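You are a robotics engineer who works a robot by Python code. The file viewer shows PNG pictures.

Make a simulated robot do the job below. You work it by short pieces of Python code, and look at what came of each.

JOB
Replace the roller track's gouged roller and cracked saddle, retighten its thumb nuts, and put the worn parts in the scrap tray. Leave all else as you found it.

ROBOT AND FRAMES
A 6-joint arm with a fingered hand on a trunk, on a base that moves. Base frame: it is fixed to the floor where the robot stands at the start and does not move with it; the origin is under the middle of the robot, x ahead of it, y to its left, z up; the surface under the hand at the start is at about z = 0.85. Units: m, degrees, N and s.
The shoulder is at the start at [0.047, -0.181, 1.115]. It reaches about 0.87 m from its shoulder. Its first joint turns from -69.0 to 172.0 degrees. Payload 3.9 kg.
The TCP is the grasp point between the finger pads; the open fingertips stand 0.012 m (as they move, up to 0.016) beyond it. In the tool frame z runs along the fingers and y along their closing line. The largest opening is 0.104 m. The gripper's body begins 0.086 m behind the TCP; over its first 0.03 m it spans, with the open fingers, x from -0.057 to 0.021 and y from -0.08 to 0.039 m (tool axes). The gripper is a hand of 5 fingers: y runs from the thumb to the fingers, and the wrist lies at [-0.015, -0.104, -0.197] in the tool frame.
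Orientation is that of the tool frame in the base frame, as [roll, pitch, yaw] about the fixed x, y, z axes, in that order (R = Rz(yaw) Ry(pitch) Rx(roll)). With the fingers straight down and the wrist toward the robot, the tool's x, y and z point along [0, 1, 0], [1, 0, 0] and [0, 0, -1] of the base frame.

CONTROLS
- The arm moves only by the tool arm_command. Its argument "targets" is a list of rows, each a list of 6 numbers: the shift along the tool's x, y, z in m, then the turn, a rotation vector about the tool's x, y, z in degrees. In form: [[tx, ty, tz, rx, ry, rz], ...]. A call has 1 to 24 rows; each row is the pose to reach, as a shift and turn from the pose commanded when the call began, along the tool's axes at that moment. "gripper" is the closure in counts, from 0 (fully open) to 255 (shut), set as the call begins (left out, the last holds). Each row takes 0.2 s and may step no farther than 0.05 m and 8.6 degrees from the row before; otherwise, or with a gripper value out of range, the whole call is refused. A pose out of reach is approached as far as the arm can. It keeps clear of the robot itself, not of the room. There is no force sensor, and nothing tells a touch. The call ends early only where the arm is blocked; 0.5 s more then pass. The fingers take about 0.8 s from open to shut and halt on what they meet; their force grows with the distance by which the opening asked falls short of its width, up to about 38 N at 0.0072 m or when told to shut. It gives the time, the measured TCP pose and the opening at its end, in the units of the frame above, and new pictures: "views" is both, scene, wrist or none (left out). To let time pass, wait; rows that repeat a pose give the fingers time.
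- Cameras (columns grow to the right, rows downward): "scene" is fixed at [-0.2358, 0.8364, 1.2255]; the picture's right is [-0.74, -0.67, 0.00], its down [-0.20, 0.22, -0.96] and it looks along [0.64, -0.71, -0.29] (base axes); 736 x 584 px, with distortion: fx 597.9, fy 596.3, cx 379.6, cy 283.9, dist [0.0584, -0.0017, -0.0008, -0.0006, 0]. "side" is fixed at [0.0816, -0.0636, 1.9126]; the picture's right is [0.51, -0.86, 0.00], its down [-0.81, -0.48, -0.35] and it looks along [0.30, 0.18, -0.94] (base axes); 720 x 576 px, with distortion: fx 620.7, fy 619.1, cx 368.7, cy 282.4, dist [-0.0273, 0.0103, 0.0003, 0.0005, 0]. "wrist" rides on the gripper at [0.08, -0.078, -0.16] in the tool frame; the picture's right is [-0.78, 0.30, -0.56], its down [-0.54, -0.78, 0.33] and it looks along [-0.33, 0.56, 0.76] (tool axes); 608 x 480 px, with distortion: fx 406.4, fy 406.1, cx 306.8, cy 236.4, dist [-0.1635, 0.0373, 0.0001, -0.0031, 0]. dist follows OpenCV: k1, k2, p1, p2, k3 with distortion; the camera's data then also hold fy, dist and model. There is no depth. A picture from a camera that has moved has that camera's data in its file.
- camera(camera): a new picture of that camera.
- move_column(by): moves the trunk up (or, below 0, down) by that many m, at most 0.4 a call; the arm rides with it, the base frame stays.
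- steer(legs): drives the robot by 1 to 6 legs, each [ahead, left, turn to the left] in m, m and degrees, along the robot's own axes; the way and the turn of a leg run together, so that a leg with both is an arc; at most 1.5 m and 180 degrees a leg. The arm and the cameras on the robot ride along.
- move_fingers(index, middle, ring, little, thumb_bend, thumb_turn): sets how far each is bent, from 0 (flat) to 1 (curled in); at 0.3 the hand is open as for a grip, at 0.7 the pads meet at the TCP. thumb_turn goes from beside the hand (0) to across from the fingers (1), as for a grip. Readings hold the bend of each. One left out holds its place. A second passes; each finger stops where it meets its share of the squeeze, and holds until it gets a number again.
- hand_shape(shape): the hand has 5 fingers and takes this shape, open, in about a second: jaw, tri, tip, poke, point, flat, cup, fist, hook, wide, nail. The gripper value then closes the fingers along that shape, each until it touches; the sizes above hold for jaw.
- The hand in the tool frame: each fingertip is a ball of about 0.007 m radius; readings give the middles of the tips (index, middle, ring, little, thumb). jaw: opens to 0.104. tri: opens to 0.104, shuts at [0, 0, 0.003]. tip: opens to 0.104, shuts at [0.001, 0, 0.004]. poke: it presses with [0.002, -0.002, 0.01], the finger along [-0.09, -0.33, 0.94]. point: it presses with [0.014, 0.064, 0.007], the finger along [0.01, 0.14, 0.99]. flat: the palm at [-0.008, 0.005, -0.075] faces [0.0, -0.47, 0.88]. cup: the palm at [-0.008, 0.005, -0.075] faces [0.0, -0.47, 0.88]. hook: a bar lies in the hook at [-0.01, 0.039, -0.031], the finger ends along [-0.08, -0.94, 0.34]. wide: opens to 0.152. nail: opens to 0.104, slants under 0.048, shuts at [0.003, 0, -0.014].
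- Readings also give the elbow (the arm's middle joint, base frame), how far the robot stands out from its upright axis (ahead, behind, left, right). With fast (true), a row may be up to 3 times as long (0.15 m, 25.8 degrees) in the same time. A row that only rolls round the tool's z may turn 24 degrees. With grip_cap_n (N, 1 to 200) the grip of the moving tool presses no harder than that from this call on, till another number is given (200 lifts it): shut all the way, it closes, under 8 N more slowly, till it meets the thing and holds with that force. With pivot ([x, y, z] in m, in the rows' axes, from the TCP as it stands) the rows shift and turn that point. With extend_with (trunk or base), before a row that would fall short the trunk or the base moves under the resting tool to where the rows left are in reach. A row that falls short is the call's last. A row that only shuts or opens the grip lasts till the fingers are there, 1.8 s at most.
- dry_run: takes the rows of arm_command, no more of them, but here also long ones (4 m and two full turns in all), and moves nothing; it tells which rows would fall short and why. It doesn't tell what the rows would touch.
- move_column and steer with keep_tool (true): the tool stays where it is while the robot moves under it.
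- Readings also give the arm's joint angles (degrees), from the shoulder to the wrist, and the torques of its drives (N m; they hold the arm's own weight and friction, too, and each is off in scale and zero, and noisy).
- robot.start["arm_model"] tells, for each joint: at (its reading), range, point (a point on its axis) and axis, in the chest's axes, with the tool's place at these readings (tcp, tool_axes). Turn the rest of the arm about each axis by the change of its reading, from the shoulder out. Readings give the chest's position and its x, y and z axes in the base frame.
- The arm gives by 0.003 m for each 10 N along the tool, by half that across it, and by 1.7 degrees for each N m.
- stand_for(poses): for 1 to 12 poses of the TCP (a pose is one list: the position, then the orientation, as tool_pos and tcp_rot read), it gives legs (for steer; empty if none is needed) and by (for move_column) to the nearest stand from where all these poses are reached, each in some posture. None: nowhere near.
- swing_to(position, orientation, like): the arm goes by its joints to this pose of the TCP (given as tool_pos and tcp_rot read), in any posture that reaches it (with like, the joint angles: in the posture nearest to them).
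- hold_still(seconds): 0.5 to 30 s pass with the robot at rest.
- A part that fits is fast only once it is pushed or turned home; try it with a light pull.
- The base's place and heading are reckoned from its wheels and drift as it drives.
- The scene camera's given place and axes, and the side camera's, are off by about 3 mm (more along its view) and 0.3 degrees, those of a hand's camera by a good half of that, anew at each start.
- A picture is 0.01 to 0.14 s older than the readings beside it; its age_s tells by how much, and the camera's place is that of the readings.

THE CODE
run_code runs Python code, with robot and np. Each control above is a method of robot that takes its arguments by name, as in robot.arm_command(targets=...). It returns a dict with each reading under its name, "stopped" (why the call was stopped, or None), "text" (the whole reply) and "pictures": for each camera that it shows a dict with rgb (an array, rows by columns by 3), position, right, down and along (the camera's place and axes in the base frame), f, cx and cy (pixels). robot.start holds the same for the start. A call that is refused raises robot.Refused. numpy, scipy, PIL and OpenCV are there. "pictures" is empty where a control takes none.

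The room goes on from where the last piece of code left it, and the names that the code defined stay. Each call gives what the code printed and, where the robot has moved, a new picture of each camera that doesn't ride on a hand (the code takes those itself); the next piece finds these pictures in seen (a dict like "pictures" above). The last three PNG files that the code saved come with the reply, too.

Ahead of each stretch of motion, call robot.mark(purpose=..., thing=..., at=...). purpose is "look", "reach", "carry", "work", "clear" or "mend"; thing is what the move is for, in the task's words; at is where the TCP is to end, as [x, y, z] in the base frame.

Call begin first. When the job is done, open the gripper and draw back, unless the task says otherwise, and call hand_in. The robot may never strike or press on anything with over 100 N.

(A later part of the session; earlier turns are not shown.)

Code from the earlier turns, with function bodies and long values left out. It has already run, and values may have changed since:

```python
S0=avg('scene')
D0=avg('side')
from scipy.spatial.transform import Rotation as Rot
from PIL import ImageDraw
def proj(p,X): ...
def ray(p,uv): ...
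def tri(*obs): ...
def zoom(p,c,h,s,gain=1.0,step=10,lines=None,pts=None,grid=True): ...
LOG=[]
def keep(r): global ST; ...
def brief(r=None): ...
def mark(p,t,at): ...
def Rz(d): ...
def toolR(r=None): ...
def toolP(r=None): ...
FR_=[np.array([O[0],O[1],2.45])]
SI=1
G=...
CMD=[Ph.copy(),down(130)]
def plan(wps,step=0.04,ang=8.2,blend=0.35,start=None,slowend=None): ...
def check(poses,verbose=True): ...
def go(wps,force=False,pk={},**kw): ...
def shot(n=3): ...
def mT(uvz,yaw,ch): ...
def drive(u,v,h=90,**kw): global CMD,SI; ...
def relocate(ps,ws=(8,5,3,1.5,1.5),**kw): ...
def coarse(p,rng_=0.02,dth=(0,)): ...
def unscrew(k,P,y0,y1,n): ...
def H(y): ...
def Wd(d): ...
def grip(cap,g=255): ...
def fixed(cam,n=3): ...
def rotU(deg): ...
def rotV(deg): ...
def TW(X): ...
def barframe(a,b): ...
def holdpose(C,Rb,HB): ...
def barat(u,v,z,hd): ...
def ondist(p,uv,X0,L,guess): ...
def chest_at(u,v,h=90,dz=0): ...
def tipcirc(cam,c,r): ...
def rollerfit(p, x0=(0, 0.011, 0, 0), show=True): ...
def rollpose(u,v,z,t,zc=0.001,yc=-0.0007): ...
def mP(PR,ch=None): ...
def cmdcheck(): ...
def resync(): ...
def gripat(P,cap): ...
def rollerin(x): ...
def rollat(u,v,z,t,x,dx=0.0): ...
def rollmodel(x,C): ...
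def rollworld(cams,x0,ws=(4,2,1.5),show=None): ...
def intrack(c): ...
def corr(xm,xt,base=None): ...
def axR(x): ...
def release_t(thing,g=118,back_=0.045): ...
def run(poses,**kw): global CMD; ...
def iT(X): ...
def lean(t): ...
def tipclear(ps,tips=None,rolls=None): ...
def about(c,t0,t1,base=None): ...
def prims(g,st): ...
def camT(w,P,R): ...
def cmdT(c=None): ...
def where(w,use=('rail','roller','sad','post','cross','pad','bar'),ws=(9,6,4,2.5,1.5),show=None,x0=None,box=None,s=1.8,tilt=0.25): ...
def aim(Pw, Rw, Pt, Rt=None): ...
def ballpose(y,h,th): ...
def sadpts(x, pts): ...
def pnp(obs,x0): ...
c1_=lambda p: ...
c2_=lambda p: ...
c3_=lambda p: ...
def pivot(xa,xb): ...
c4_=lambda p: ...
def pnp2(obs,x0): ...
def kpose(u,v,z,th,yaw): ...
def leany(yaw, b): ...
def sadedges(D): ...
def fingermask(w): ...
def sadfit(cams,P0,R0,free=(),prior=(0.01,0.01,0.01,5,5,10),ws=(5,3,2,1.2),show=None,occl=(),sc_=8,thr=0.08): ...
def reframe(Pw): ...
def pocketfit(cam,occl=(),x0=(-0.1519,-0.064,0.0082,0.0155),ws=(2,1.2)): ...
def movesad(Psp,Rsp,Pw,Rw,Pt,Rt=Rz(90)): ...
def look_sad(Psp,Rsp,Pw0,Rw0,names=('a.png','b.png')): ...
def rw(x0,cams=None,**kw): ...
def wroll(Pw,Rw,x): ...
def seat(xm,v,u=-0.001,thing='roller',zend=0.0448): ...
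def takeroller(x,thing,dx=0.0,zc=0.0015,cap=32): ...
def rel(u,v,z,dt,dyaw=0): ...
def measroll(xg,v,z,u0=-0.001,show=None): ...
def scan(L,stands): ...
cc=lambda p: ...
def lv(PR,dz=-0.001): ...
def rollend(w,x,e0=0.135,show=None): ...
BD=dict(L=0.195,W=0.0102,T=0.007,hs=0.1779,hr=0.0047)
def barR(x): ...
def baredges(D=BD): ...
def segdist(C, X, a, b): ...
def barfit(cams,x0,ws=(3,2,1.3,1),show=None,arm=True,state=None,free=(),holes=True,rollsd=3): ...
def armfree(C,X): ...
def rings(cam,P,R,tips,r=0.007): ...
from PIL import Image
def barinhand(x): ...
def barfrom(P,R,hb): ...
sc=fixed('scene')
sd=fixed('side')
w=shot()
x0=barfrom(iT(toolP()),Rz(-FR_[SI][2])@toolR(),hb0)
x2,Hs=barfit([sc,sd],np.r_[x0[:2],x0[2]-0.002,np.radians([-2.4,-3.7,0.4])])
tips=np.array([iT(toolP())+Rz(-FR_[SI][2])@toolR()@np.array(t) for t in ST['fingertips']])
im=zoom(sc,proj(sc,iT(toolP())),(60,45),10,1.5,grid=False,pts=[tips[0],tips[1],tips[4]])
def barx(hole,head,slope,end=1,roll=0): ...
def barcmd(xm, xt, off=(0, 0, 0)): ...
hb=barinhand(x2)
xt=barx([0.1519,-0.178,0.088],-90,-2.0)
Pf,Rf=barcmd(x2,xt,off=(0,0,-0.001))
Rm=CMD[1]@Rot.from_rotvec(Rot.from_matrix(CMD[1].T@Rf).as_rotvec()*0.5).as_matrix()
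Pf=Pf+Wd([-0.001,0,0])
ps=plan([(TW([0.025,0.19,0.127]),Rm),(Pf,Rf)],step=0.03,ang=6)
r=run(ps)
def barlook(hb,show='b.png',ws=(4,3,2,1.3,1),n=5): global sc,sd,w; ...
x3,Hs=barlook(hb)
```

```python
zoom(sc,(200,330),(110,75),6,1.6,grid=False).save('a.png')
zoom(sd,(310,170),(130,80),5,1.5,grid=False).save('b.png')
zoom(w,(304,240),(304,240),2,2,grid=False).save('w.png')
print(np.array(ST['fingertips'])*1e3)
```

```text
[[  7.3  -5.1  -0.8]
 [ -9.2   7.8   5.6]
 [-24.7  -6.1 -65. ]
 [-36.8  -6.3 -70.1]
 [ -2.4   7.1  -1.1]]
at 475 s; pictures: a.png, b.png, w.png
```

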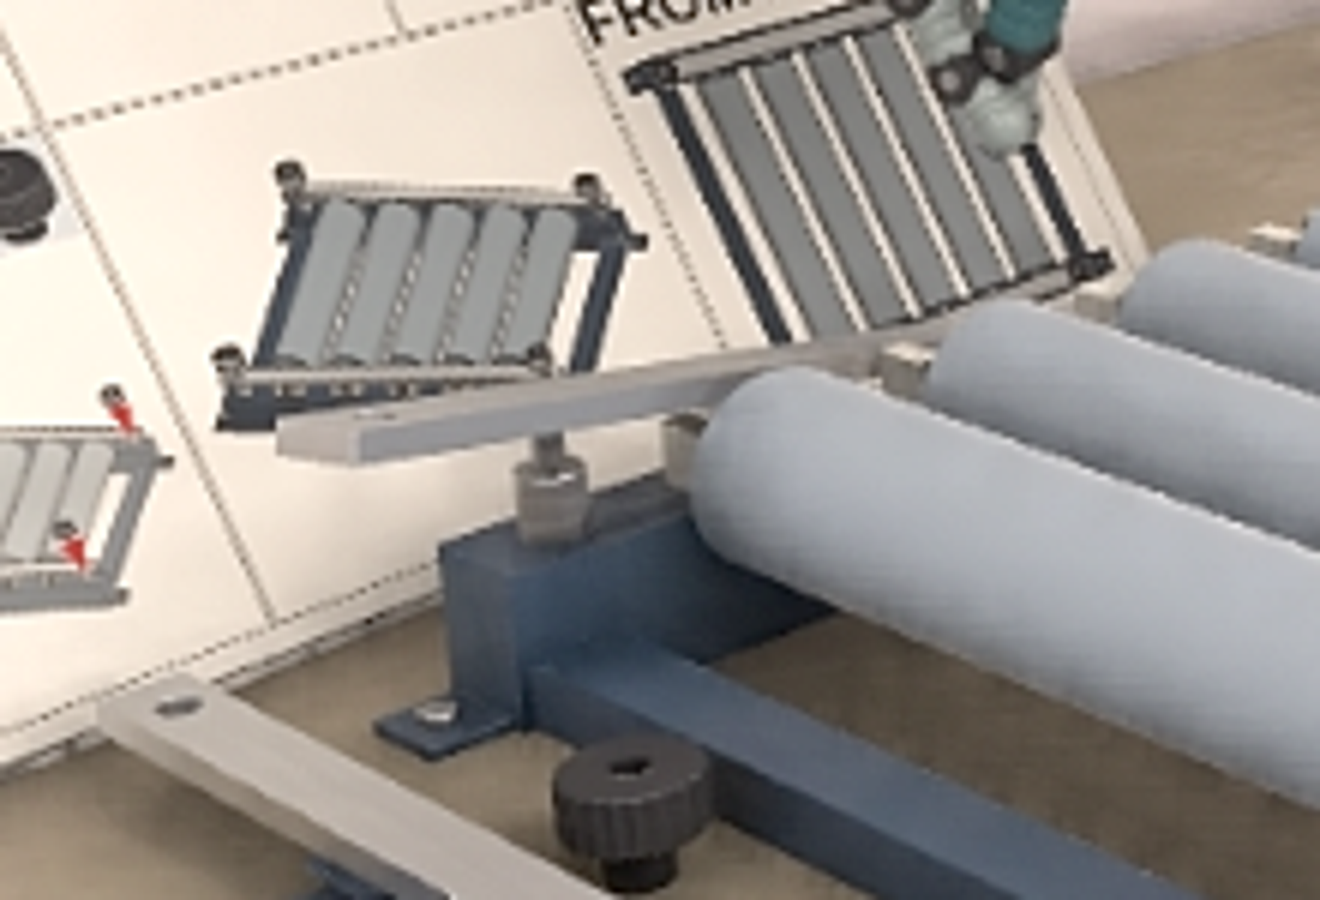

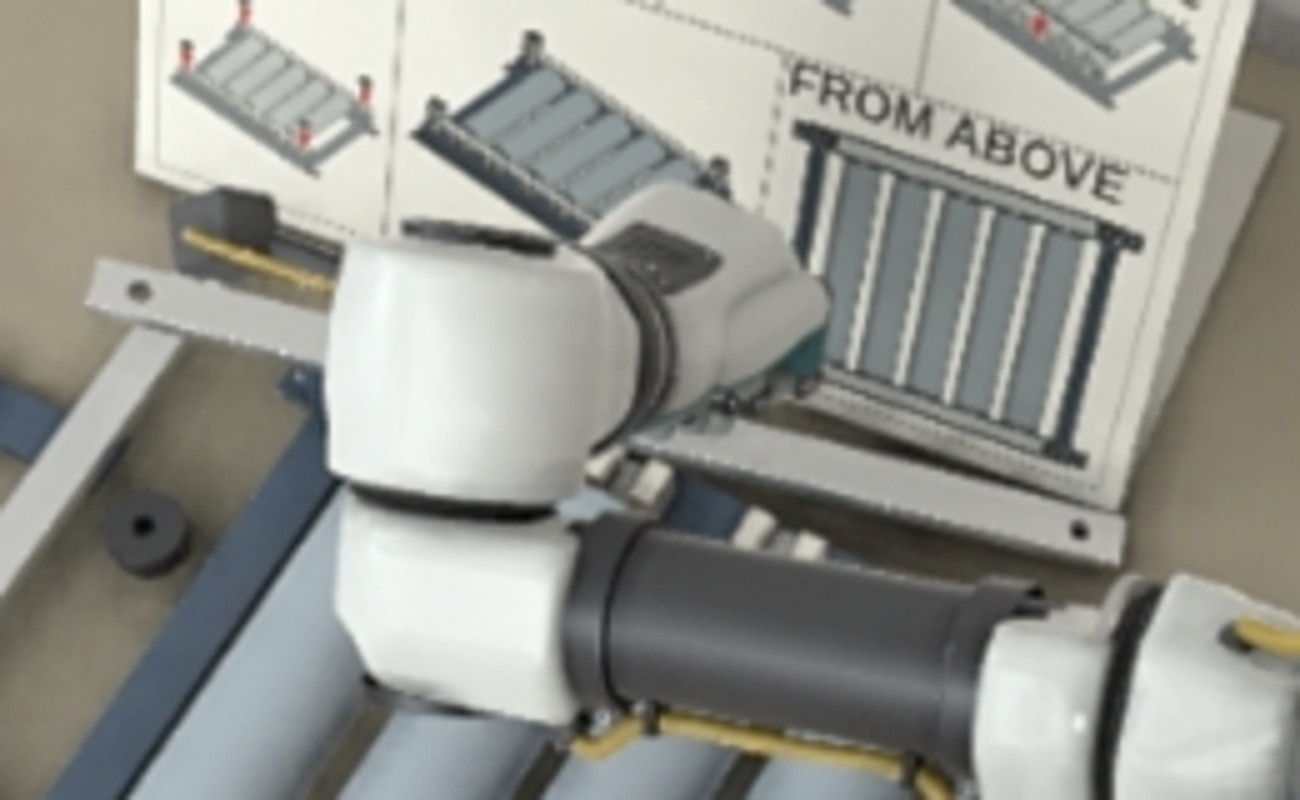

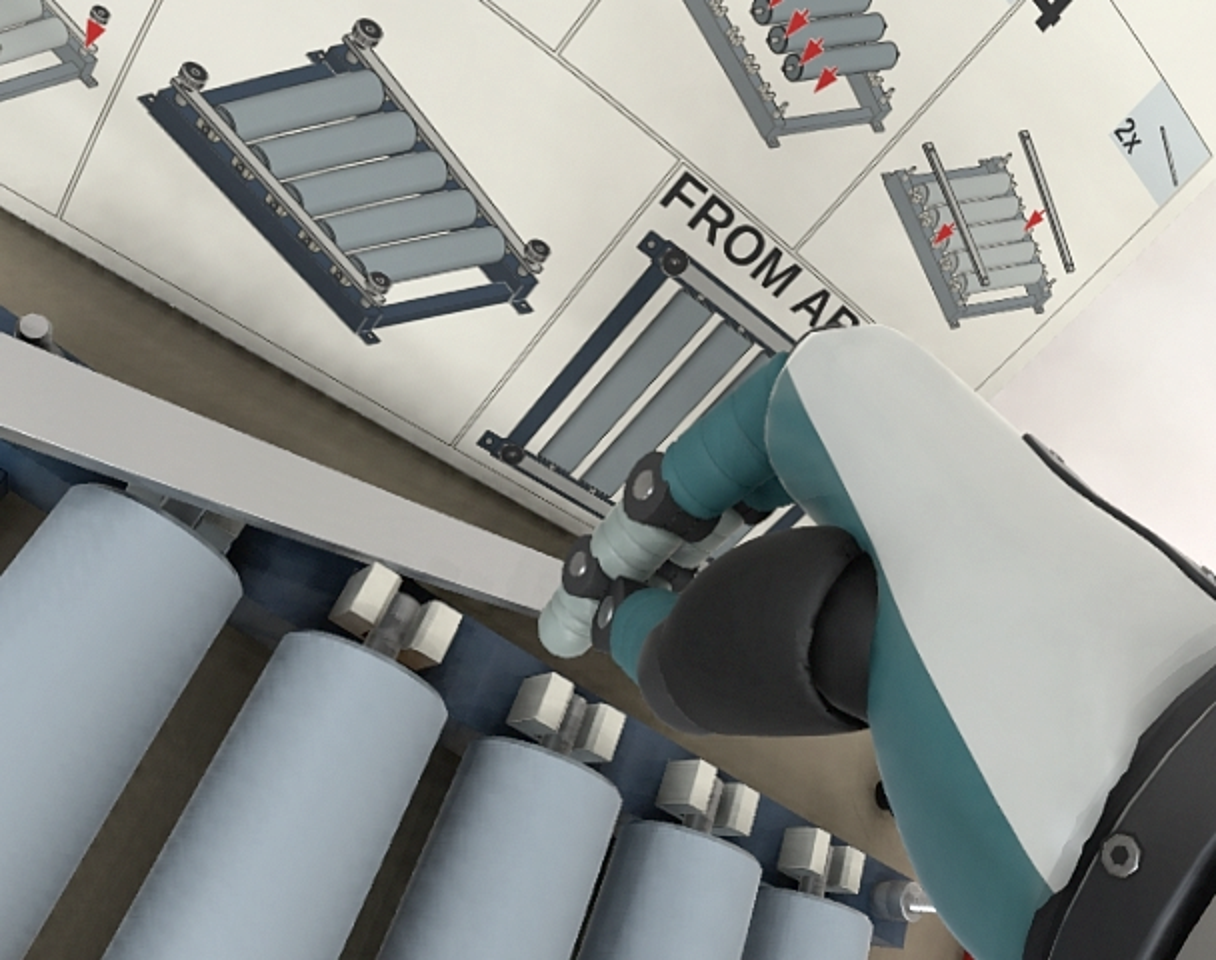

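```python
hL=tri([sc,sd],[(90+375/6-0.5,255+415/6-0.5),(180+140/5-0.5,90+291/5-0.5)]) if False else None
pL_sc=(90+375/6-0.5,255+415/6-0.5); pL_sd=(180+140/5-0.5,90+291/5-0.5); pR_sd=(180+1080/5-0.5,90+529/5-0.5)
def tri2(cs,uvs):
    A=np.zeros((3,3)); b=np.zeros(3)
    for c,u in zip(cs,uvs):
        d=ray(c,u); d=d/np.linalg.norm(d); M=np.eye(3)-np.outer(d,d); A+=M; b+=M@c['position']
    return np.linalg.solve(A,b)
hL=tri2([sc,sd],[pL_sc,pL_sd]); print(hL,proj(sc,hL),pL_sc)
for z in (0.007,0.012,0.02,0.03):
    d=ray(sd,pR_sd); X=sd['position']+d*(z-sd['position'][2])/d[2]; print(z,X,np.linalg.norm(X-hL))
a=np.hstack([np.clip(D0['rgb'],0,255)[0:230,180:480],np.clip(sd['rgb'],0,255)[0:230,180:480]]).astype(np.uint8)
Image.fromarray(a).resize((1500,575),Image.BICUBIC).save('a.png')
a=np.hstack([np.clip(S0['rgb'],0,255)[140:420,0:300],np.clip(sc['rgb'],0,255)[140:420,0:300]]).astype(np.uint8)
Image.fromarray(a).resize((1500,700),Image.BICUBIC).save('b.png')
```

```text
[0.1138 0.2398 0.0977] [151.7276 323.5192] (152.0, 323.6666666666667)
0.007 [ 0.233  -0.0839  0.007 ] 0.3566635605261359
0.012 [ 0.2306 -0.0849  0.012 ] 0.3555751256112799
0.02 [ 0.2266 -0.0867  0.02  ] 0.35401688976094287
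0.03 [ 0.2216 -0.0888  0.03  ] 0.3523902168760839
at 475 s; pictures: a.png, b.png
```

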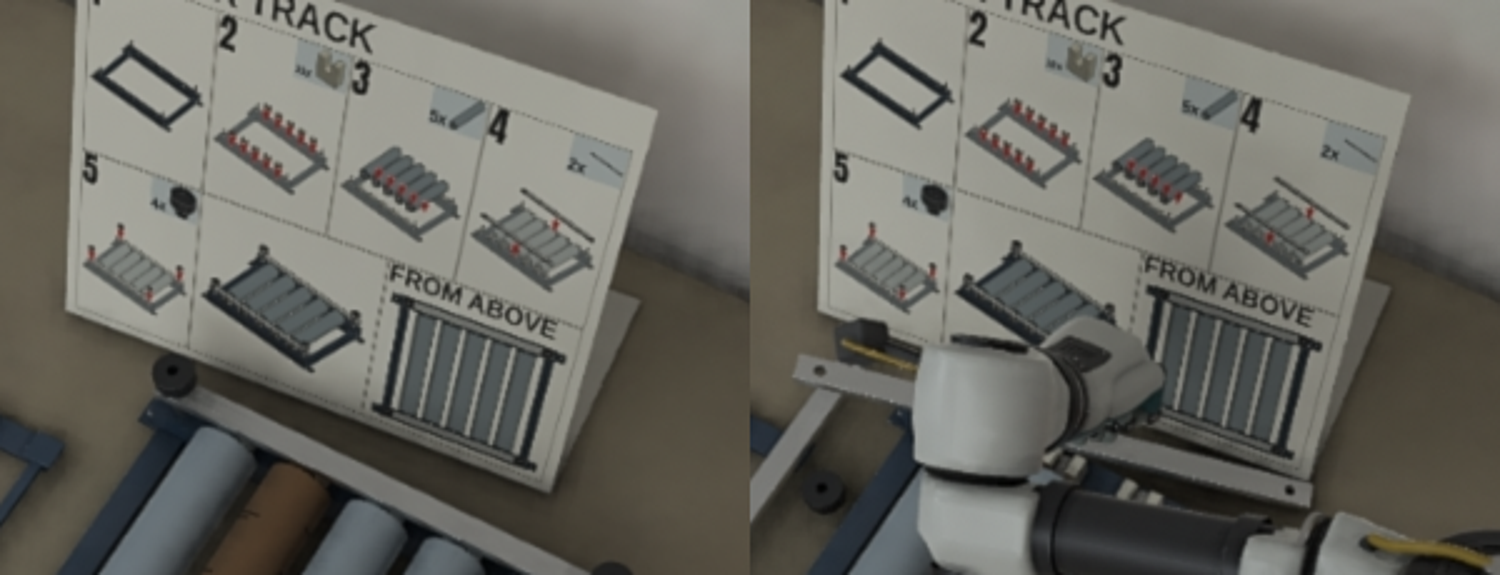

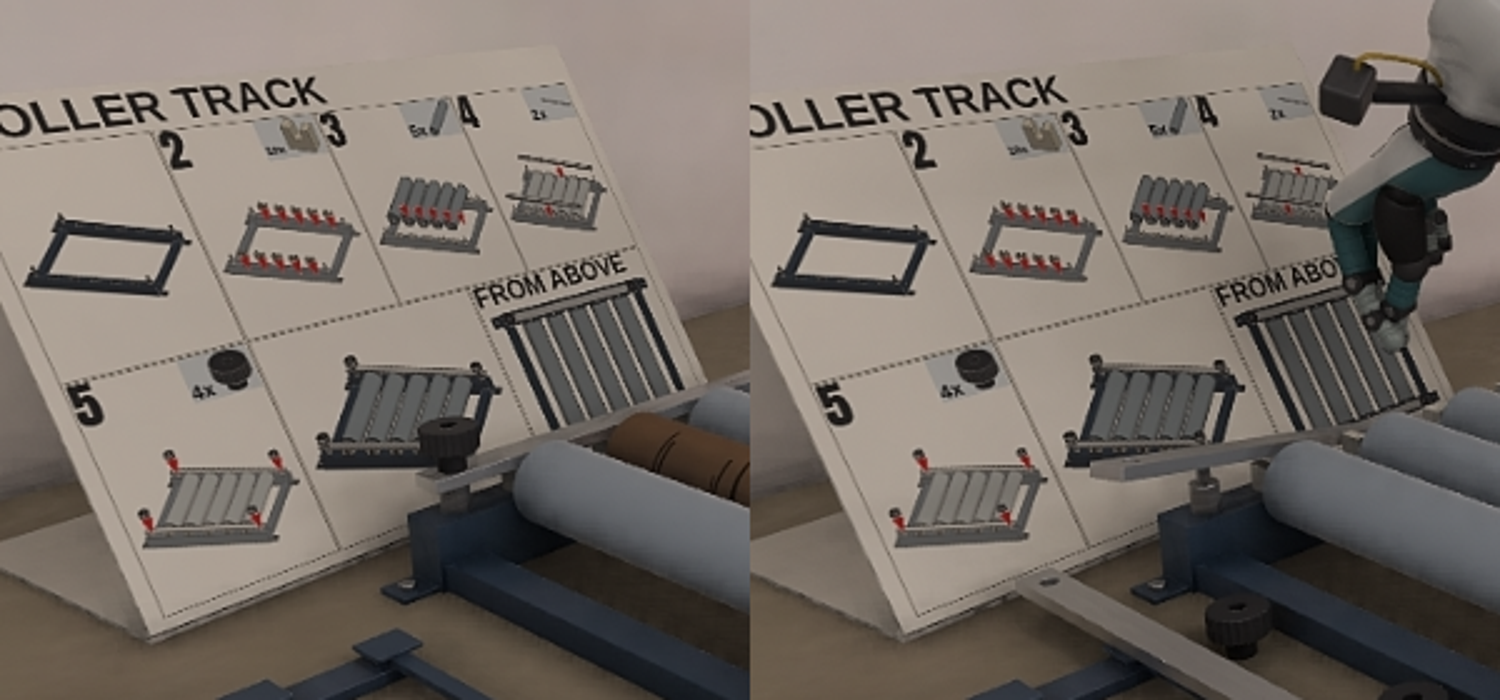

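```python
hR=np.array([0.231,-0.0848,0.0112]); d=hR-hL
x0=np.r_[(hL+hR)/2,np.arctan2(d[1],d[0]),np.arcsin(d[2]/np.linalg.norm(d)),0]
Pw,Rw=where(w,use=('rail','roller','sad','post','cross','pad'))
wc=camT(w,Pw,Rw); wc['mask']=w['mask']
for roll in (-5,0,5):
    x0[5]=np.radians(roll)
    xd,Hs=barfit([sc,sd,wc],x0,ws=(4,3,2,1.3,1),show='b.png',rollsd=10,arm=False if False else True)
print(xd, np.degrees(xd[3:]))
X,Tn,nm=baredges(); Xw=xd[:3]+X@barR(xd).T
im=zoom(wc,(304,240),(304,240),2,2,grid=False); d_=ImageDraw.Draw(im)
for a,b in proj(wc,Xw): d_.ellipse([a*2,b*2,a*2+2,b*2+2],fill=(0,255,0))
im.save('w.png')
print(G)
for s in np.arange(-0.195,0.2,0.026): print(round(s,3),((xd[:3]+barR(xd)@[s,0,0])*1e3).round(1))
```

```text
tool in track mm [154.3  36.5 109.7] minus command [1.6 3.4 2. ] rot-cmd [-0.87 -0.38  0.8 ] minus reading [-0.2  1.6  0.1] n 156 med 0.34
holes (underside) +end [230.54 -82.34   1.05] -end [111.75 240.27  92.75] head,slope,roll [-69.79 -14.93  -2.71] n [(42, 5, 13), (14, 7, 16), (74, 0, 0)] med 0.2 {}
holes (underside) +end [230.69 -82.1    0.47] -end [111.72 240.24  92.86] head,slope,roll [-69.74 -15.05  -2.72] n [(41, 6, 14), (14, 7, 16), (74, 0, 0)] med 0.18 {}
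holes (underside) +end [229.19 -83.61   5.31] -end [112.78 241.7   90.26] head,slope,roll [-70.31 -13.81  -0.95] n [(89, 7, 14), (15, 7, 15), (71, 0, 0)] med 0.22 {}
[ 0.1717  0.0775  0.0546 -1.2272 -0.2411 -0.0165] [-70.3109 -13.8133  -0.9481]
{'z0': 0.85, 'hr': np.float64(0.039950805180245186), 'un': np.float64(0.15194781138479127), 'vn': np.float64(0.1779016600673578), 'wr': np.float64(0.014657563147598156), 'lr': np.float64(0.19994213920314355), 'wb': np.float64(0.010319559976137763), 'lb': np.float64(0.19504659439758143), 'zb': np.float64(0.05722673193176901), 'tb': np.float64(0.007063289791167436), 'rr': np.float64(0.025103936783155312), 'za': np.float64(0.04589835683242099), 'lro': np.float64(0.13637327910777133), 'p': np.float64(0.06396449820704639), 'hn': np.float64(0.026083582920295067), 'rn': np.float64(0.015379342636167075), 'hh': 0.013, 'ws': np.float64(0.015129400539047724), 'ts': np.float64(0.008248684586228665), 'vc': np.float64(0.18476771559068367), 'wc': np.float64(0.011849460472304639), 'hc': np.float64(0.017645382335079108), 'ku': np.float64(-0.00967682160119488), 'kv': np.float64(0.2647880835711966), 'kp': np.float64(0.06601022985162074), 'kd': np.float64(0.08998490047742624), 'kz': np.float64(0.018), 'kpu': np.float64(0.011038640973138517), 'kpv': np.float64(0.0125), 'kth': 0.0, 'ktw': np.float64(0.00461990616045339), 'ktz': np.float64(0.012315349306406232), 'krw': np.float64(0.011937002464990933), 'krz': np.float64(0.007049809359673438), 'su': np.float64(-0.006544847235956064), 'sv': np.float64(0.49520160197777585), 'sz': np.float64(0.03244970608285736)}
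-0.195 [107.9 255.8 101.1]
-0.169 [116.4 232.   94.9]
-0.143 [124.9 208.3  88.7]
-0.117 [133.4 184.5  82.5]
-0.091 [141.9 160.7  76.3]
-0.065 [150.4 136.9  70.1]
-0.039 [158.9 113.2  63.9]
-0.013 [167.4  89.4  57.7]
0.013 [175.9  65.6  51.5]
0.039 [184.4  41.9  45.3]
0.065 [192.9  18.1  39.1]
0.091 [201.4  -5.7  32.9]
0.117 [209.9 -29.5  26.6]
0.143 [218.4 -53.2  20.4]
0.169 [226.9 -77.   14.2]
0.195 [ 235.5 -100.8    8. ]
at 475 s; pictures: b.png, w.png
```

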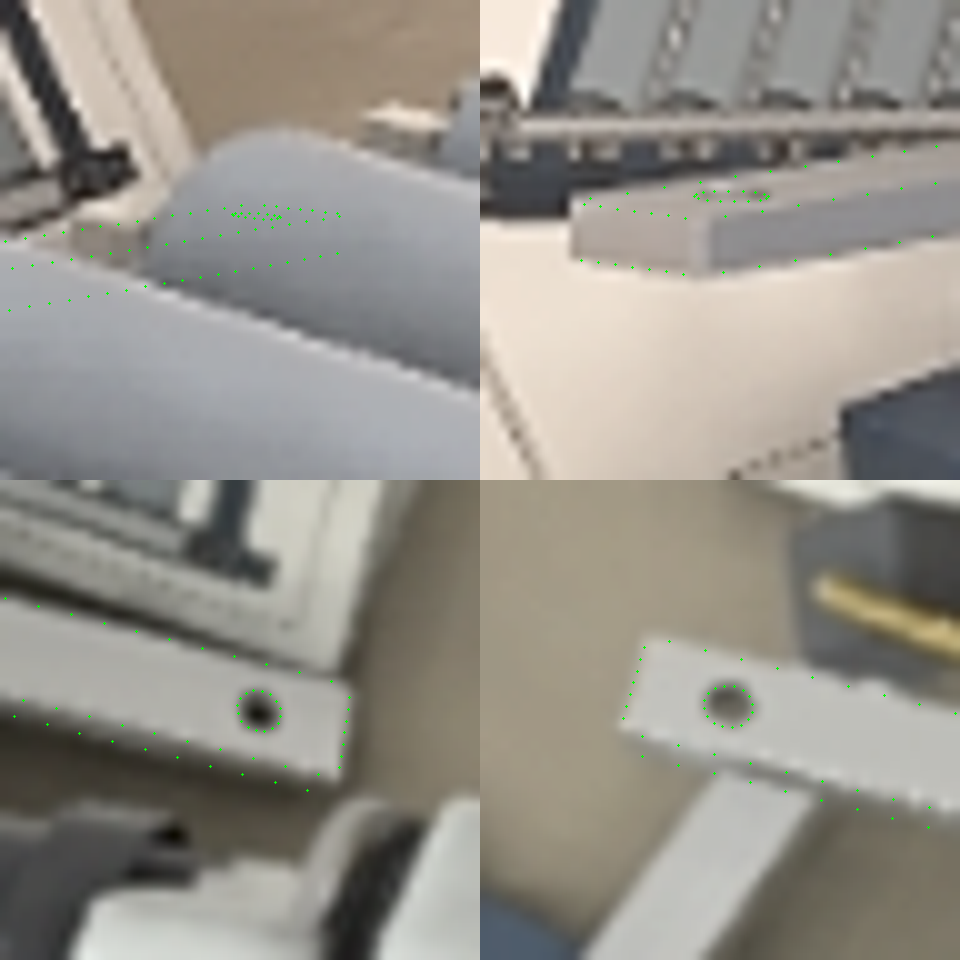

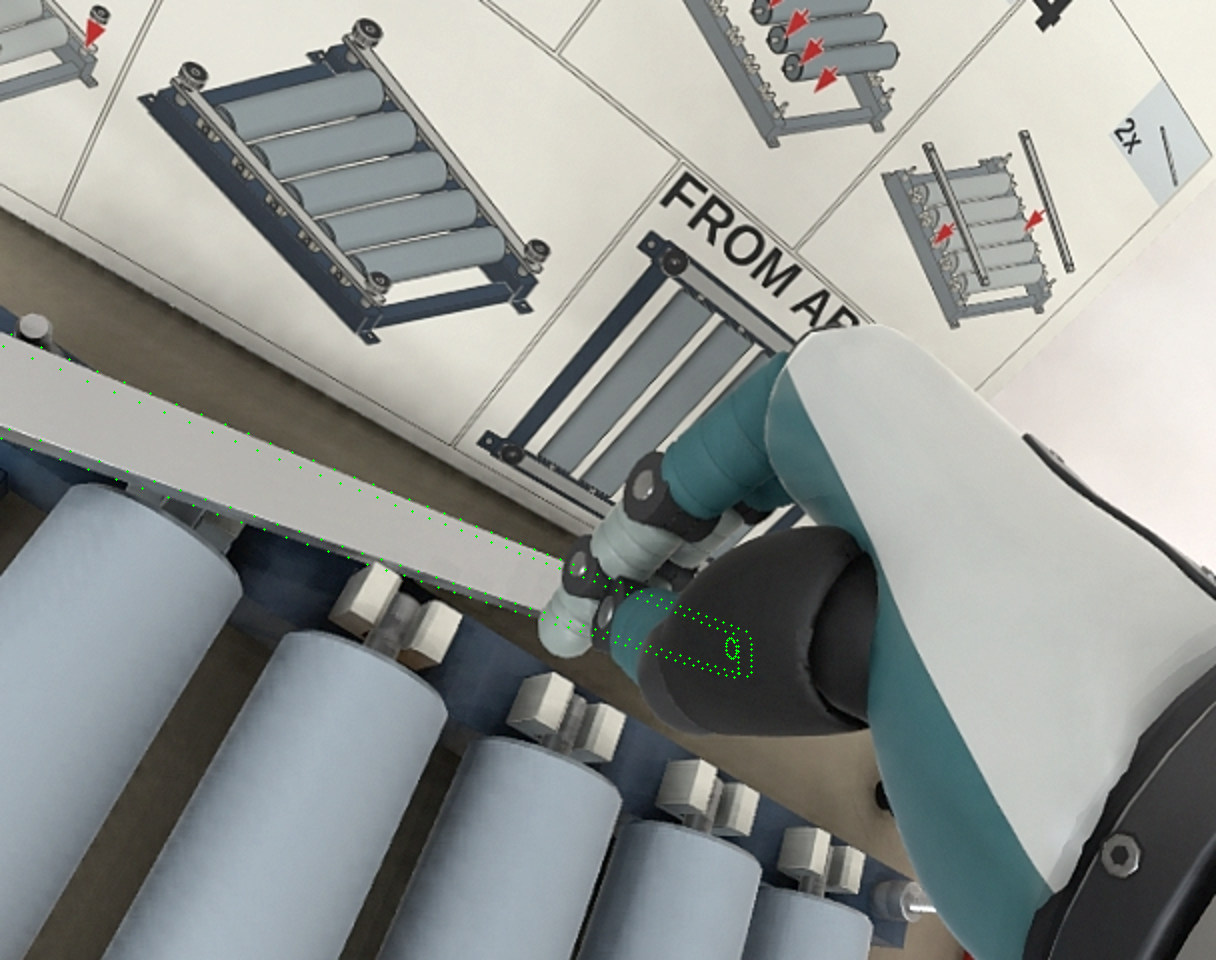

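```python
last=None
for i,l in enumerate(LOG):
    gw=l['grip_width']
    if 0.005<gw<0.021 and l['clock']!=last:
        last=l['clock']; f=np.array(l['fingertips'])*1e3
        print(i,round(l['clock'],1),l.get('shape'),gw,np.round(l['tool_pos'],4),np.round(l['tcp_rot'],0),f[0],f[1],f[4],l['bend'])
```

```text
8 23.7 tri 0.0197 [0.208  0.0764 0.9363] [180.   0. -95.] [ 9.1 15.7  3.1] [-6.9 19.1  3.3] [  1.1 -20.2   1.8] [0.63, 0.62, 1.0, 1.0, 0.59, 1.0]
15 40.9 tri 0.0207 [0.2068 0.0769 0.9391] [180.  -0. -95.] [ 8.9 18.3  4.4] [-9.  18.5  3.4] [  1.  -20.5   3. ] [0.62, 0.62, 1.0, 1.0, 0.6, 1.0]
20 52.7 tri 0.0206 [0.2076 0.0729 0.9403] [-180.   -0.  -95.] [ 9.  17.   4.3] [-8.6 19.1  4.4] [  1.3 -18.3   2.8] [0.63, 0.61, 1.0, 1.0, 0.61, 1.0]
22 58.4 tri 0.0203 [0.2066 0.0746 0.9419] [180.   0. -95.] [ 8.7 16.4  3.4] [-8.5 18.8  4.2] [  2.2 -20.5   3. ] [0.63, 0.61, 1.0, 1.0, 0.6, 1.0]
24 64.2 tri 0.0208 [0.2056 0.0755 0.9441] [180.   0. -95.] [ 8.5 16.2  4.1] [-8.1 18.4  3.3] [ -1.4 -19.9   3. ] [0.63, 0.61, 1.0, 1.0, 0.62, 1.0]
25 65.7 tri 0.0207 [0.2058 0.0774 0.9649] [180.   0. -95.] [ 8.6 15.9  4.3] [-8.1 18.4  3.3] [ -1.  -19.3   2.1] [0.62, 0.61, 1.0, 1.0, 0.62, 1.0]
26 68.7 tri 0.0207 [ 0.2121 -0.024   0.8739] [ 180.    0. -170.] [ 9.6 16.9  4.1] [-8.1 18.4  3.3] [ -0.7 -20.1   2. ] [0.63, 0.61, 1.0, 1.0, 0.6, 1.0]
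30 81.2 tri 0.018 [0.5069 0.0937 0.9369] [ 180.    0. -153.] [ 7.5 15.1  2.9] [-10.6  17.3   4.1] [  8.2 -16.8   1.6] [0.65, 0.63, 1.0, 1.0, 0.6, 0.97]
53 147.7 tri 0.0198 [0.4892 0.4457 0.9373] [-180.   -0. -151.] [ 9.7 17.7  4.8] [-7.9 18.5  3.7] [  0.1 -18.6   2.1] [0.61, 0.62, 1.0, 1.0, 0.6, 1.0]
55 154.1 tri 0.0203 [0.489  0.4456 0.9379] [-180.   -0. -150.] [10.4 17.9  4.3] [-9.8 18.1  2.7] [  1.2 -18.6   2.3] [0.61, 0.62, 1.0, 1.0, 0.61, 1.0]
57 159.9 tri 0.0186 [0.4877 0.448  0.9397] [-180.    0. -150.] [11.4 16.1  4.2] [-8.4 18.3  4.1] [ -1.5 -21.1   2.5] [0.62, 0.62, 1.0, 1.0, 0.61, 1.0]
65 182.7 tri 0.0198 [0.488  0.447  0.9408] [-180.   -0. -150.] [ 9.5 17.1  5.1] [-8.6 17.6  3.8] [  0.3 -20.9   3.1] [0.61, 0.62, 1.0, 1.0, 0.59, 1.0]
69 194.1 tri 0.0202 [0.4895 0.4477 0.9429] [-180.   -0. -151.] [ 8.7 17.8  4.6] [-8.7 17.9  4. ] [  0.4 -19.9   3.2] [0.62, 0.62, 1.0, 1.0, 0.6, 1.0]
70 195.2 tri 0.0202 [0.4893 0.4465 0.9617] [-180.    0. -151.] [ 8.7 17.8  4.6] [-8.7 17.9  4. ] [  0.4 -19.9   3.2] [0.62, 0.62, 1.0, 1.0, 0.6, 1.0]
71 199.7 tri 0.0204 [0.3928 0.4855 0.8724] [-180.    0.   96.] [ 8.7 17.8  4.6] [-9.  17.6  3.4] [ -0.5 -19.9   3.3] [0.62, 0.62, 1.0, 1.0, 0.61, 1.0]
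75 208.1 tri 0.0201 [0.1857 0.4297 0.9369] [180.   0. -93.] [ 8.2 18.   4.3] [-11.2  17.3   3. ] [  0.  -18.9   2.1] [0.61, 0.63, 1.0, 1.0, 0.61, 1.0]
89 246.9 tri 0.0203 [0.1841 0.4283 0.9436] [180.  -0. -93.] [ 9.1 17.   4.7] [-10.   16.7   3.7] [  0.2 -21.1   3.5] [0.61, 0.63, 1.0, 1.0, 0.59, 1.0]
90 248.1 tri 0.0203 [0.1851 0.4278 0.9607] [180.  -0. -94.] [ 9.1 17.   4.7] [-10.   16.7   3.7] [  0.2 -21.1   3.5] [0.61, 0.63, 1.0, 1.0, 0.59, 1.0]
91 249.9 tri 0.0191 [0.2504 0.4818 0.8724] [-180.    0. -101.] [ 8.  16.9  4.9] [-8.7 16.2  4.1] [  0.8 -20.5   2.8] [0.61, 0.63, 1.0, 1.0, 0.59, 1.0]
95 257.9 tri 0.0141 [0.1954 0.2825 0.9125] [180.  -0. -86.] [ 8.9 16.5  4. ] [-9.1 15.8  2.8] [  0.4 -13.5   3.6] [0.63, 0.64, 1.0, 1.0, 0.66, 1.0]
96 259.8 tri 0.0141 [0.1942 0.2837 0.9424] [180.  -0. -86.] [10.1 15.5  3.5] [-7.5 15.5  2.5] [  0.8 -12.1   2.4] [0.64, 0.64, 1.0, 1.0, 0.66, 1.0]
97 261.3 tri 0.0141 [0.1936 0.2829 0.9528] [-180.   -5.  -86.] [10.5 14.7  4.3] [-7.5 15.5  2.5] [  0.8 -12.1   2.4] [0.64, 0.64, 1.0, 1.0, 0.66, 1.0]
98 265.8 tri 0.0143 [0.3527 0.528  0.8869] [-180.   -4. -177.] [ 8.5 16.4  4.4] [-8.9 14.8  2.6] [  0.8 -12.1   2.4] [0.63, 0.65, 1.0, 1.0, 0.65, 1.0]
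99 267.2 tri 0.0144 [0.3467 0.524  0.8745] [-180.   -7. -175.] [ 8.6 15.7  4. ] [-10.4  14.9   3.4] [ -0.1 -13.8   2.2] [0.63, 0.64, 1.0, 1.0, 0.65, 1.0]
103 276.5 tri 0.0091 [0.4983 0.3017 0.9131] [180.   0.  94.] [ 9.2 11.3  4. ] [-9.  10.9  3.5] [  1.3 -17.1   3.1] [0.67, 0.67, 1.0, 1.0, 0.62, 1.0]
104 278.2 tri 0.0086 [0.4992 0.3013 0.9465] [180.   5.  94.] [ 9.2 11.3  4. ] [-9.  10.9  3.5] [ -0.1 -17.1   2.4] [0.67, 0.67, 1.0, 1.0, 0.62, 1.0]
105 282.5 tri 0.0087 [0.2805 0.5928 0.8902] [-180.    6. -176.] [ 7.7 11.   4. ] [-9.  10.9  3.5] [ -0.1 -17.1   2.4] [0.67, 0.67, 1.0, 1.0, 0.62, 1.0]
106 284.3 tri 0.009 [0.2816 0.5911 0.8729] [-180.    7. -176.] [ 7.7 11.   4. ] [-9.  10.9  3.5] [ -0.1 -17.1   2.4] [0.67, 0.67, 1.0, 1.0, 0.62, 1.0]
112 296.2 tri 0.0175 [0.3497 0.2006 0.9249] [ 180.    0. -177.] [ 8.4 10.6  1.6] [-8.7  9.  -1.2] [ 2.   0.8 -3.3] [0.7, 0.71, 1.0, 1.0, 0.78, 1.0]
141 346.8 fingers 0.0156 [ 0.5112 -0.1308  0.8805] [158.   0. 114.] [ 6.5 42.9  3.6] [-11.7  42.8   3.7] [ 2.8 16.6 -9.1] [0.42, 0.42, 1.0, 1.0, 0.83, 1.0]
142 347.8 fingers 0.0181 [ 0.5112 -0.1308  0.8805] [158.   0. 114.] [ 6.1 44.6  4.5] [-11.3  44.4   3.4] [  9.6  32.9 -27.9] [0.42, 0.42, 1.0, 1.0, 0.94, 1.0]
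143 349.6 fingers 0.0181 [ 0.5774 -0.1343  0.8536] [158.   0. 114.] [ 6.1 44.6  4.5] [-11.3  44.4   3.4] [  9.6  32.9 -27.9] [0.42, 0.42, 1.0, 1.0, 0.94, 1.0]
150 361.4 tip 0.0108 [ 0.7728 -0.2881  0.877 ] [180.  -0. 112.] [ 1.2 10.5  4.4] [ -8.7  -2.8 -51.9] [  0.6 -14.4   3. ] [0.66, 0.96, 0.98, 0.99, 0.65, 1.0]
151 366.7 tip 0.0107 [ 0.2061 -0.0114  0.9626] [180.   0.  95.] [ 1.2 10.5  4.4] [ -7.2  -1.7 -59.5] [  0.6 -14.4   3. ] [0.66, 1.0, 1.0, 1.0, 0.65, 1.0]
152 369.3 tip 0.0107 [0.1879 0.1715 0.964 ] [180.   0.  95.] [ 1.2 10.5  4.4] [ -7.2  -1.7 -59.5] [  0.6 -14.4   3. ] [0.66, 1.0, 1.0, 1.0, 0.65, 1.0]
153 370.6 tip 0.0107 [0.2017 0.1761 0.9217] [178.  -2.  92.] [ 1.2 10.5  4.4] [ -7.2  -1.7 -59.5] [  0.6 -14.4   3. ] [0.66, 1.0, 1.0, 1.0, 0.65, 1.0]
154 372.3 tip 0.0107 [0.2015 0.1762 0.9134] [178.  -2.  92.] [ 1.2 10.5  4.4] [ -7.2  -1.7 -59.5] [  0.6 -14.4   3. ] [0.66, 1.0, 1.0, 1.0, 0.65, 1.0]
155 373.4 tip 0.0102 [0.201  0.1775 0.9054] [178.  -2.  92.] [ 1.2 10.5  4.4] [ -7.9  -1.5 -58.5] [  0.5 -13.3   3.6] [0.66, 1.0, 1.0, 1.0, 0.65, 1.0]
156 374.6 tip 0.0084 [0.2005 0.1767 0.9012] [178.  -2.  92.] [ 1.2 10.5  4.4] [ -7.1  -2.3 -59.2] [  0.6 -13.3   1.8] [0.66, 1.0, 1.0, 1.0, 0.65, 1.0]
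157 375.5 tip 0.0073 [0.1996 0.1774 0.9009] [178.  -2.  92.] [ 1.2 10.5  4.4] [ -7.1  -2.3 -59.2] [  1.8 -13.1   3. ] [0.66, 1.0, 1.0, 1.0, 0.65, 1.0]
208 468.7 tri 0.0154 [0.2848 0.5914 0.8758] [-179.    1. -178.] [ 8.7 14.9  4.6] [-8.9 16.1  4.2] [ -0.5 -13.4   3.1] [0.64, 0.64, 0.96, 0.97, 0.65, 1.0]
209 470.7 tri 0.0105 [0.2804 0.5731 0.9702] [-179.    0. -178.] [10.8 14.   4.3] [-7.5 14.   3.9] [  1.5 -13.5   3.5] [0.64, 0.65, 1.0, 1.0, 0.65, 1.0]
at 475 s; pictures: none, as the robot has not moved
```

```python
Rb=barR(np.r_[xd[:5],0]); sg=-0.029
Rt=np.array([-Rb[:,0],Rb[:,1],-Rb[:,2]]).T; print(np.linalg.det(Rt))
Pt=xd[:3]+Rb@[sg,0,-0.002]; print(Pt)
Ph=Pt+Rb[:,2]*0.024
P,R=aim(Pw,Rw,Ph,Rt); print(iT(P))
mark('mend','far retaining bar',TW(Pt))
ps=plan([(P+[0,0,0.012],R),(P,R,0.012)],step=0.02,ang=5); check(ps)
check([(aim(Pw,Rw,Pt,Rt))])
r=run(ps,gripper=172); brief(r)
sc=fixed('scene',5); sd=fixed('side',5); w=shot()
Pw,Rw=where(w,use=('rail','roller','sad','post','cross','pad'),show='w.png')
tips=np.array([Pw+Rw@np.array(t) for t in ST['fingertips']])
print('tips in bar frame',((tips-xd[:3])@Rb*1e3).round(1))
zoom(sc,proj(sc,Pw),(60,45),10,1.5,grid=False,pts=[tips[0],tips[1],tips[4]]).save('a.png')
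```

```text
1.0000000000000007
[0.162  0.1045 0.0596]
[0.1623 0.0957 0.0808]
rows 8 min margin -99.0 at 3 max dq 9.0 lowest elbow [ 0.0311 -0.299   1.1902]
rows 1 min margin 53.6 at 0 max dq 33.0 lowest elbow [ 0.0074 -0.2932  1.1422]
t 477.2 stop None pos [0.5077, 0.3701, 0.9305] rot [-179.6, -13.9, 113.1] w 0.0349 
  q [-20.0, 69.1, 0.0, 94.2, 27.5, -54.7, 98.1] tq [4.9, 10.15, -0.5, 1.84, -1.01, 0.15, 0.19] base [-0.0941, -0.0556, 93.3] chest [-0.0863, -0.0866, 1.3128]
tool in track mm [163.4  98.5  80.5] minus command [ 1.1  2.8 -0.3] rot-cmd [-0.64 -0.42  1.04] minus reading [-0.9  1.9  0. ] n 113 med 0.32
tips in bar frame [[-38.   23.2  15.8]
 [-19.7  23.6  15.8]
 [ -3.6  -6.5  76.2]
 [  9.5  -7.8  80.9]
 [-27.8 -25.3  16.9]]
at 477 s; pictures: scene, side, w.png, a.png
```

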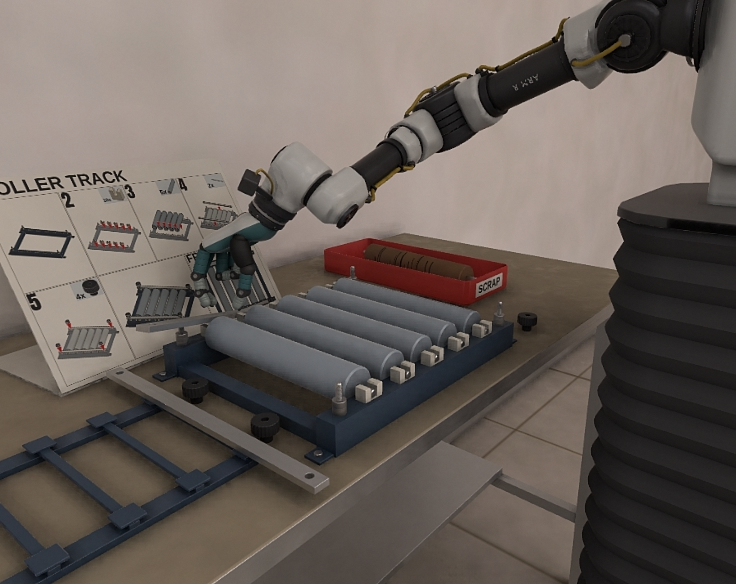

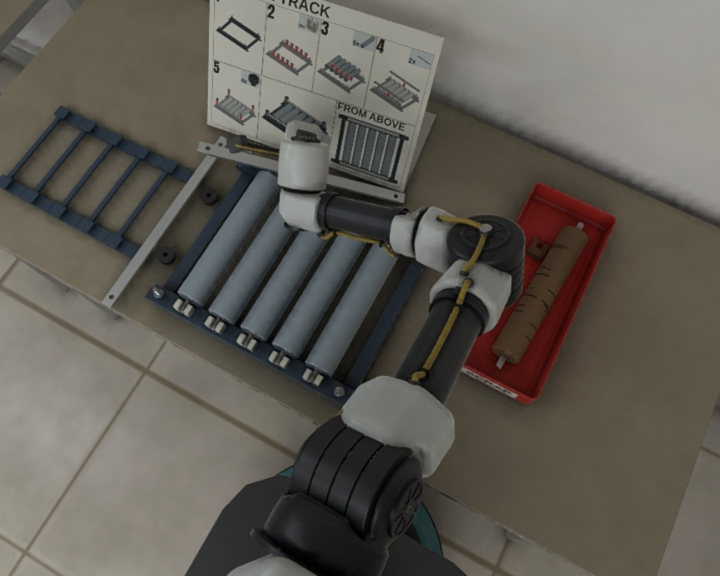

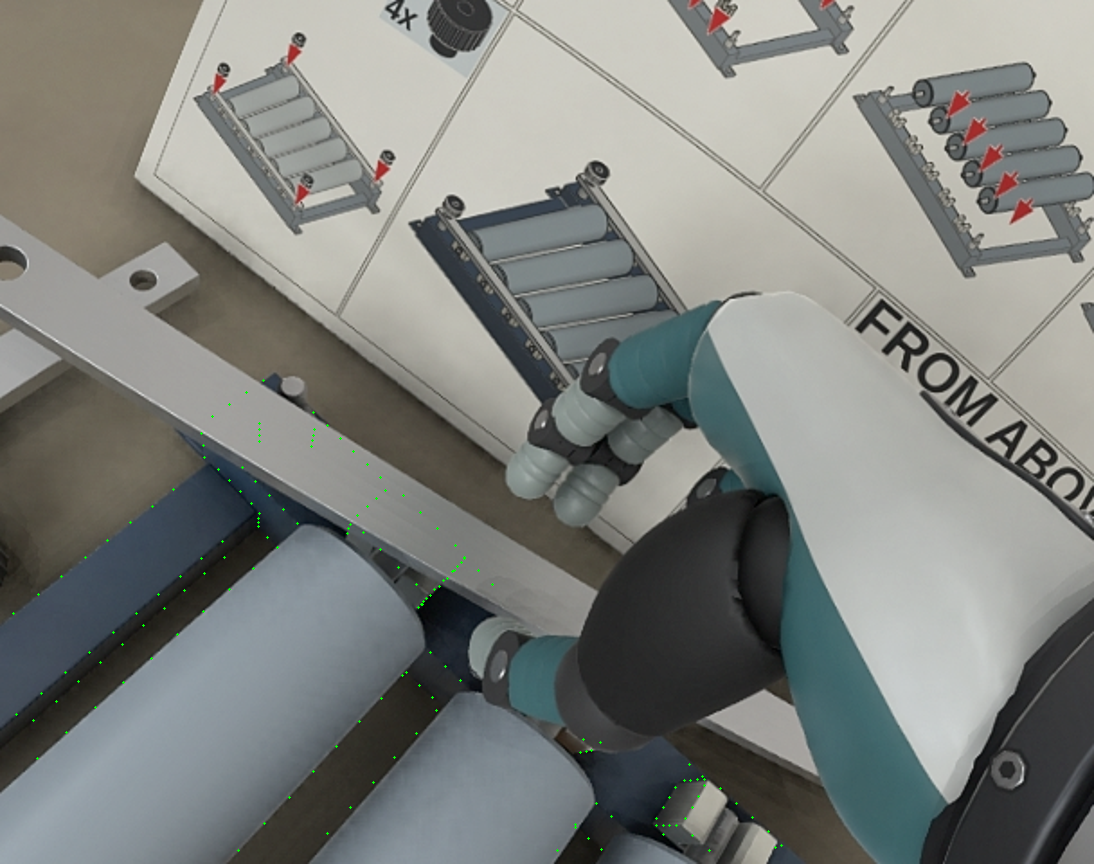

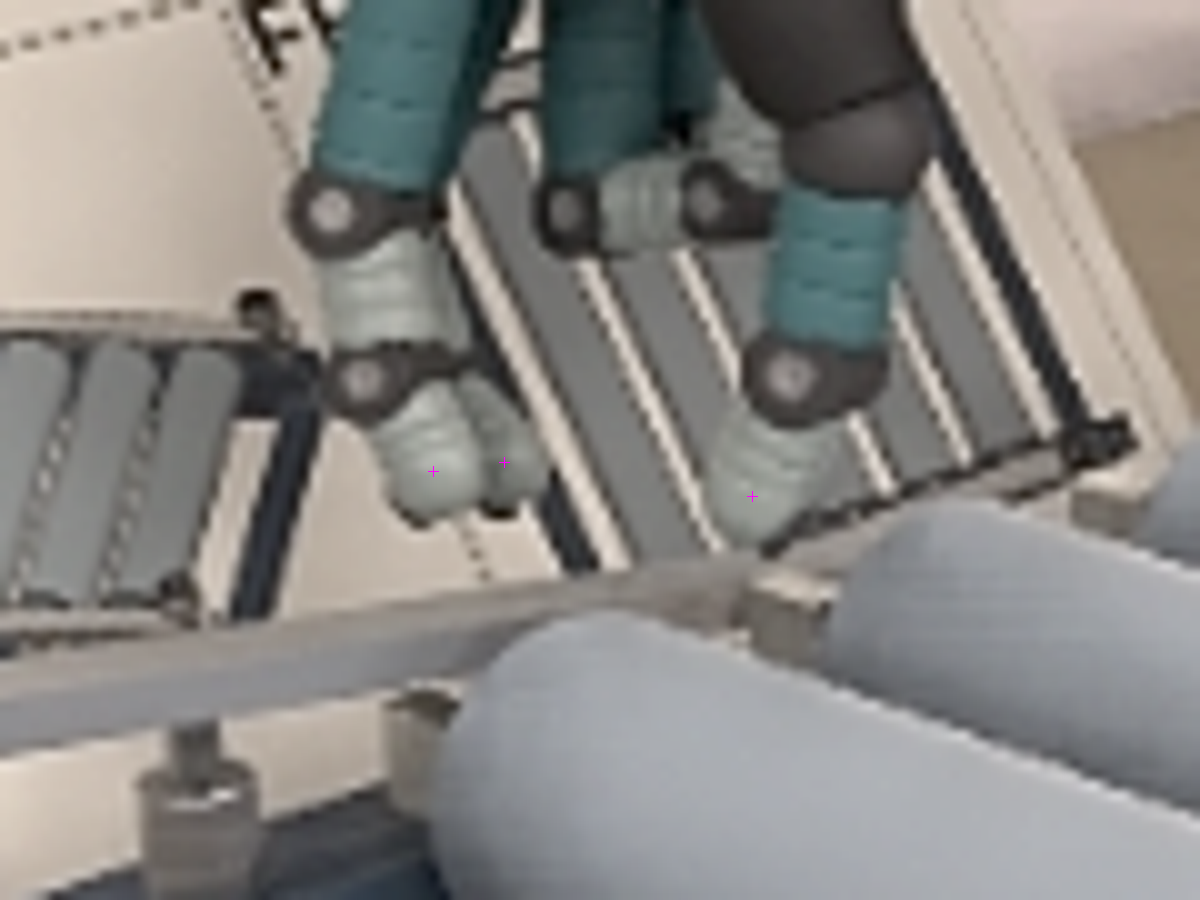

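```python
wc=camT(w,Pw,Rw); wc['mask']=w['mask']
xd2,Hs=barfit([sc,sd,wc],xd,ws=(2,1.3,1),rollsd=5); print(xd2, xd2-xd)
xd3,Hs=barfit([sc,sd],xd,ws=(2,1.3,1),rollsd=5); print(xd3-xd)
Rb=barR(np.r_[xd2[:5],0])
Rt=np.array([-Rb[:,0],Rb[:,1],-Rb[:,2]]).T
Pt=xd2[:3]+Rb@[sg,0.0005,-0.0015]
P,R=aim(Pw,Rw,Pt,Rt)
r=go([(P,R,0.008)]); brief(r)
sc=fixed('scene',5); sd=fixed('side',5); w=shot()
Pw,Rw=where(w,use=('rail','roller','sad','post','cross','pad'))
wc=camT(w,Pw,Rw); wc['mask']=w['mask']
xd2,Hs=barfit([sc,sd,wc],xd2,ws=(2,1.3,1),rollsd=5); print(xd2)
tips=np.array([Pw+Rw@np.array(t) for t in ST['fingertips']])
print('tips in bar frame',((tips-xd2[:3])@barR(xd2)*1e3).round(1), tips[4])
zoom(sc,proj(sc,Pw),(60,45),10,1.5,grid=False,pts=[tips[0],tips[1],tips[4]]).save('a.png')
zoom(w,(304,300),(120,100),5,2,grid=False).save('w.png')
```

```text
holes (underside) +end [229.94 -83.87   5.37] -end [113.04 241.36  89.92] head,slope,roll [-70.23 -13.75  -0.71] n [(75, 7, 10), (26, 7, 16), (79, 0, 7)] med 0.22 {}
[ 0.1721  0.0772  0.0544 -1.2257 -0.2399 -0.0123] [ 0.0005 -0.0003 -0.0001  0.0014  0.0012  0.0042]
holes (underside) +end [227.31 -84.56   6.52] -end [113.4  241.99  90.08] head,slope,roll [-70.77 -13.58   0.66] n [(75, 7, 9), (26, 7, 16)] med 0.2 {}
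[-0.0008 -0.0004  0.0005 -0.008   0.004   0.0281]
rows 5 min margin 47.1 at 0 max dq 3.0 lowest elbow [ 0.0078 -0.2928  1.1426]
t 478.5 stop None pos [0.5051, 0.3737, 0.9087] rot [-179.8, -13.6, 112.5] w 0.0349 
  q [-12.7, 60.2, 0.0, 90.6, 23.0, -58.0, 90.6] tq [4.96, 10.17, -0.57, 3.09, -1.05, 0.25, 0.16] base [-0.0941, -0.0556, 93.3] chest [-0.0865, -0.0864, 1.3128]
tool in track mm [162.1 102.3  60.2] minus command [0.3 0.9 0. ] rot-cmd [-1.01 -0.2   0.85] minus reading [0.2 2.  1.5] n 95 med 0.33
holes (underside) +end [230.21 -83.72   5.23] -end [113.02 241.38  89.89] head,slope,roll [-70.18 -13.77  -0.98] n [(56, 7, 16), (21, 7, 16), (62, 0, 4)] med 0.23 {}
[ 0.1723  0.0773  0.0544 -1.2248 -0.2402 -0.017 ]
tips in bar frame [[-37.2  23.   -4.3]
 [-18.9  23.2  -4.2]
 [ -3.6  -8.3  55.7]
 [  9.5  -9.8  60.5]
 [-27.6 -25.6  -4.1]] [0.1387 0.0946 0.0573]
at 479 s; pictures: scene, side, a.png, w.png
```

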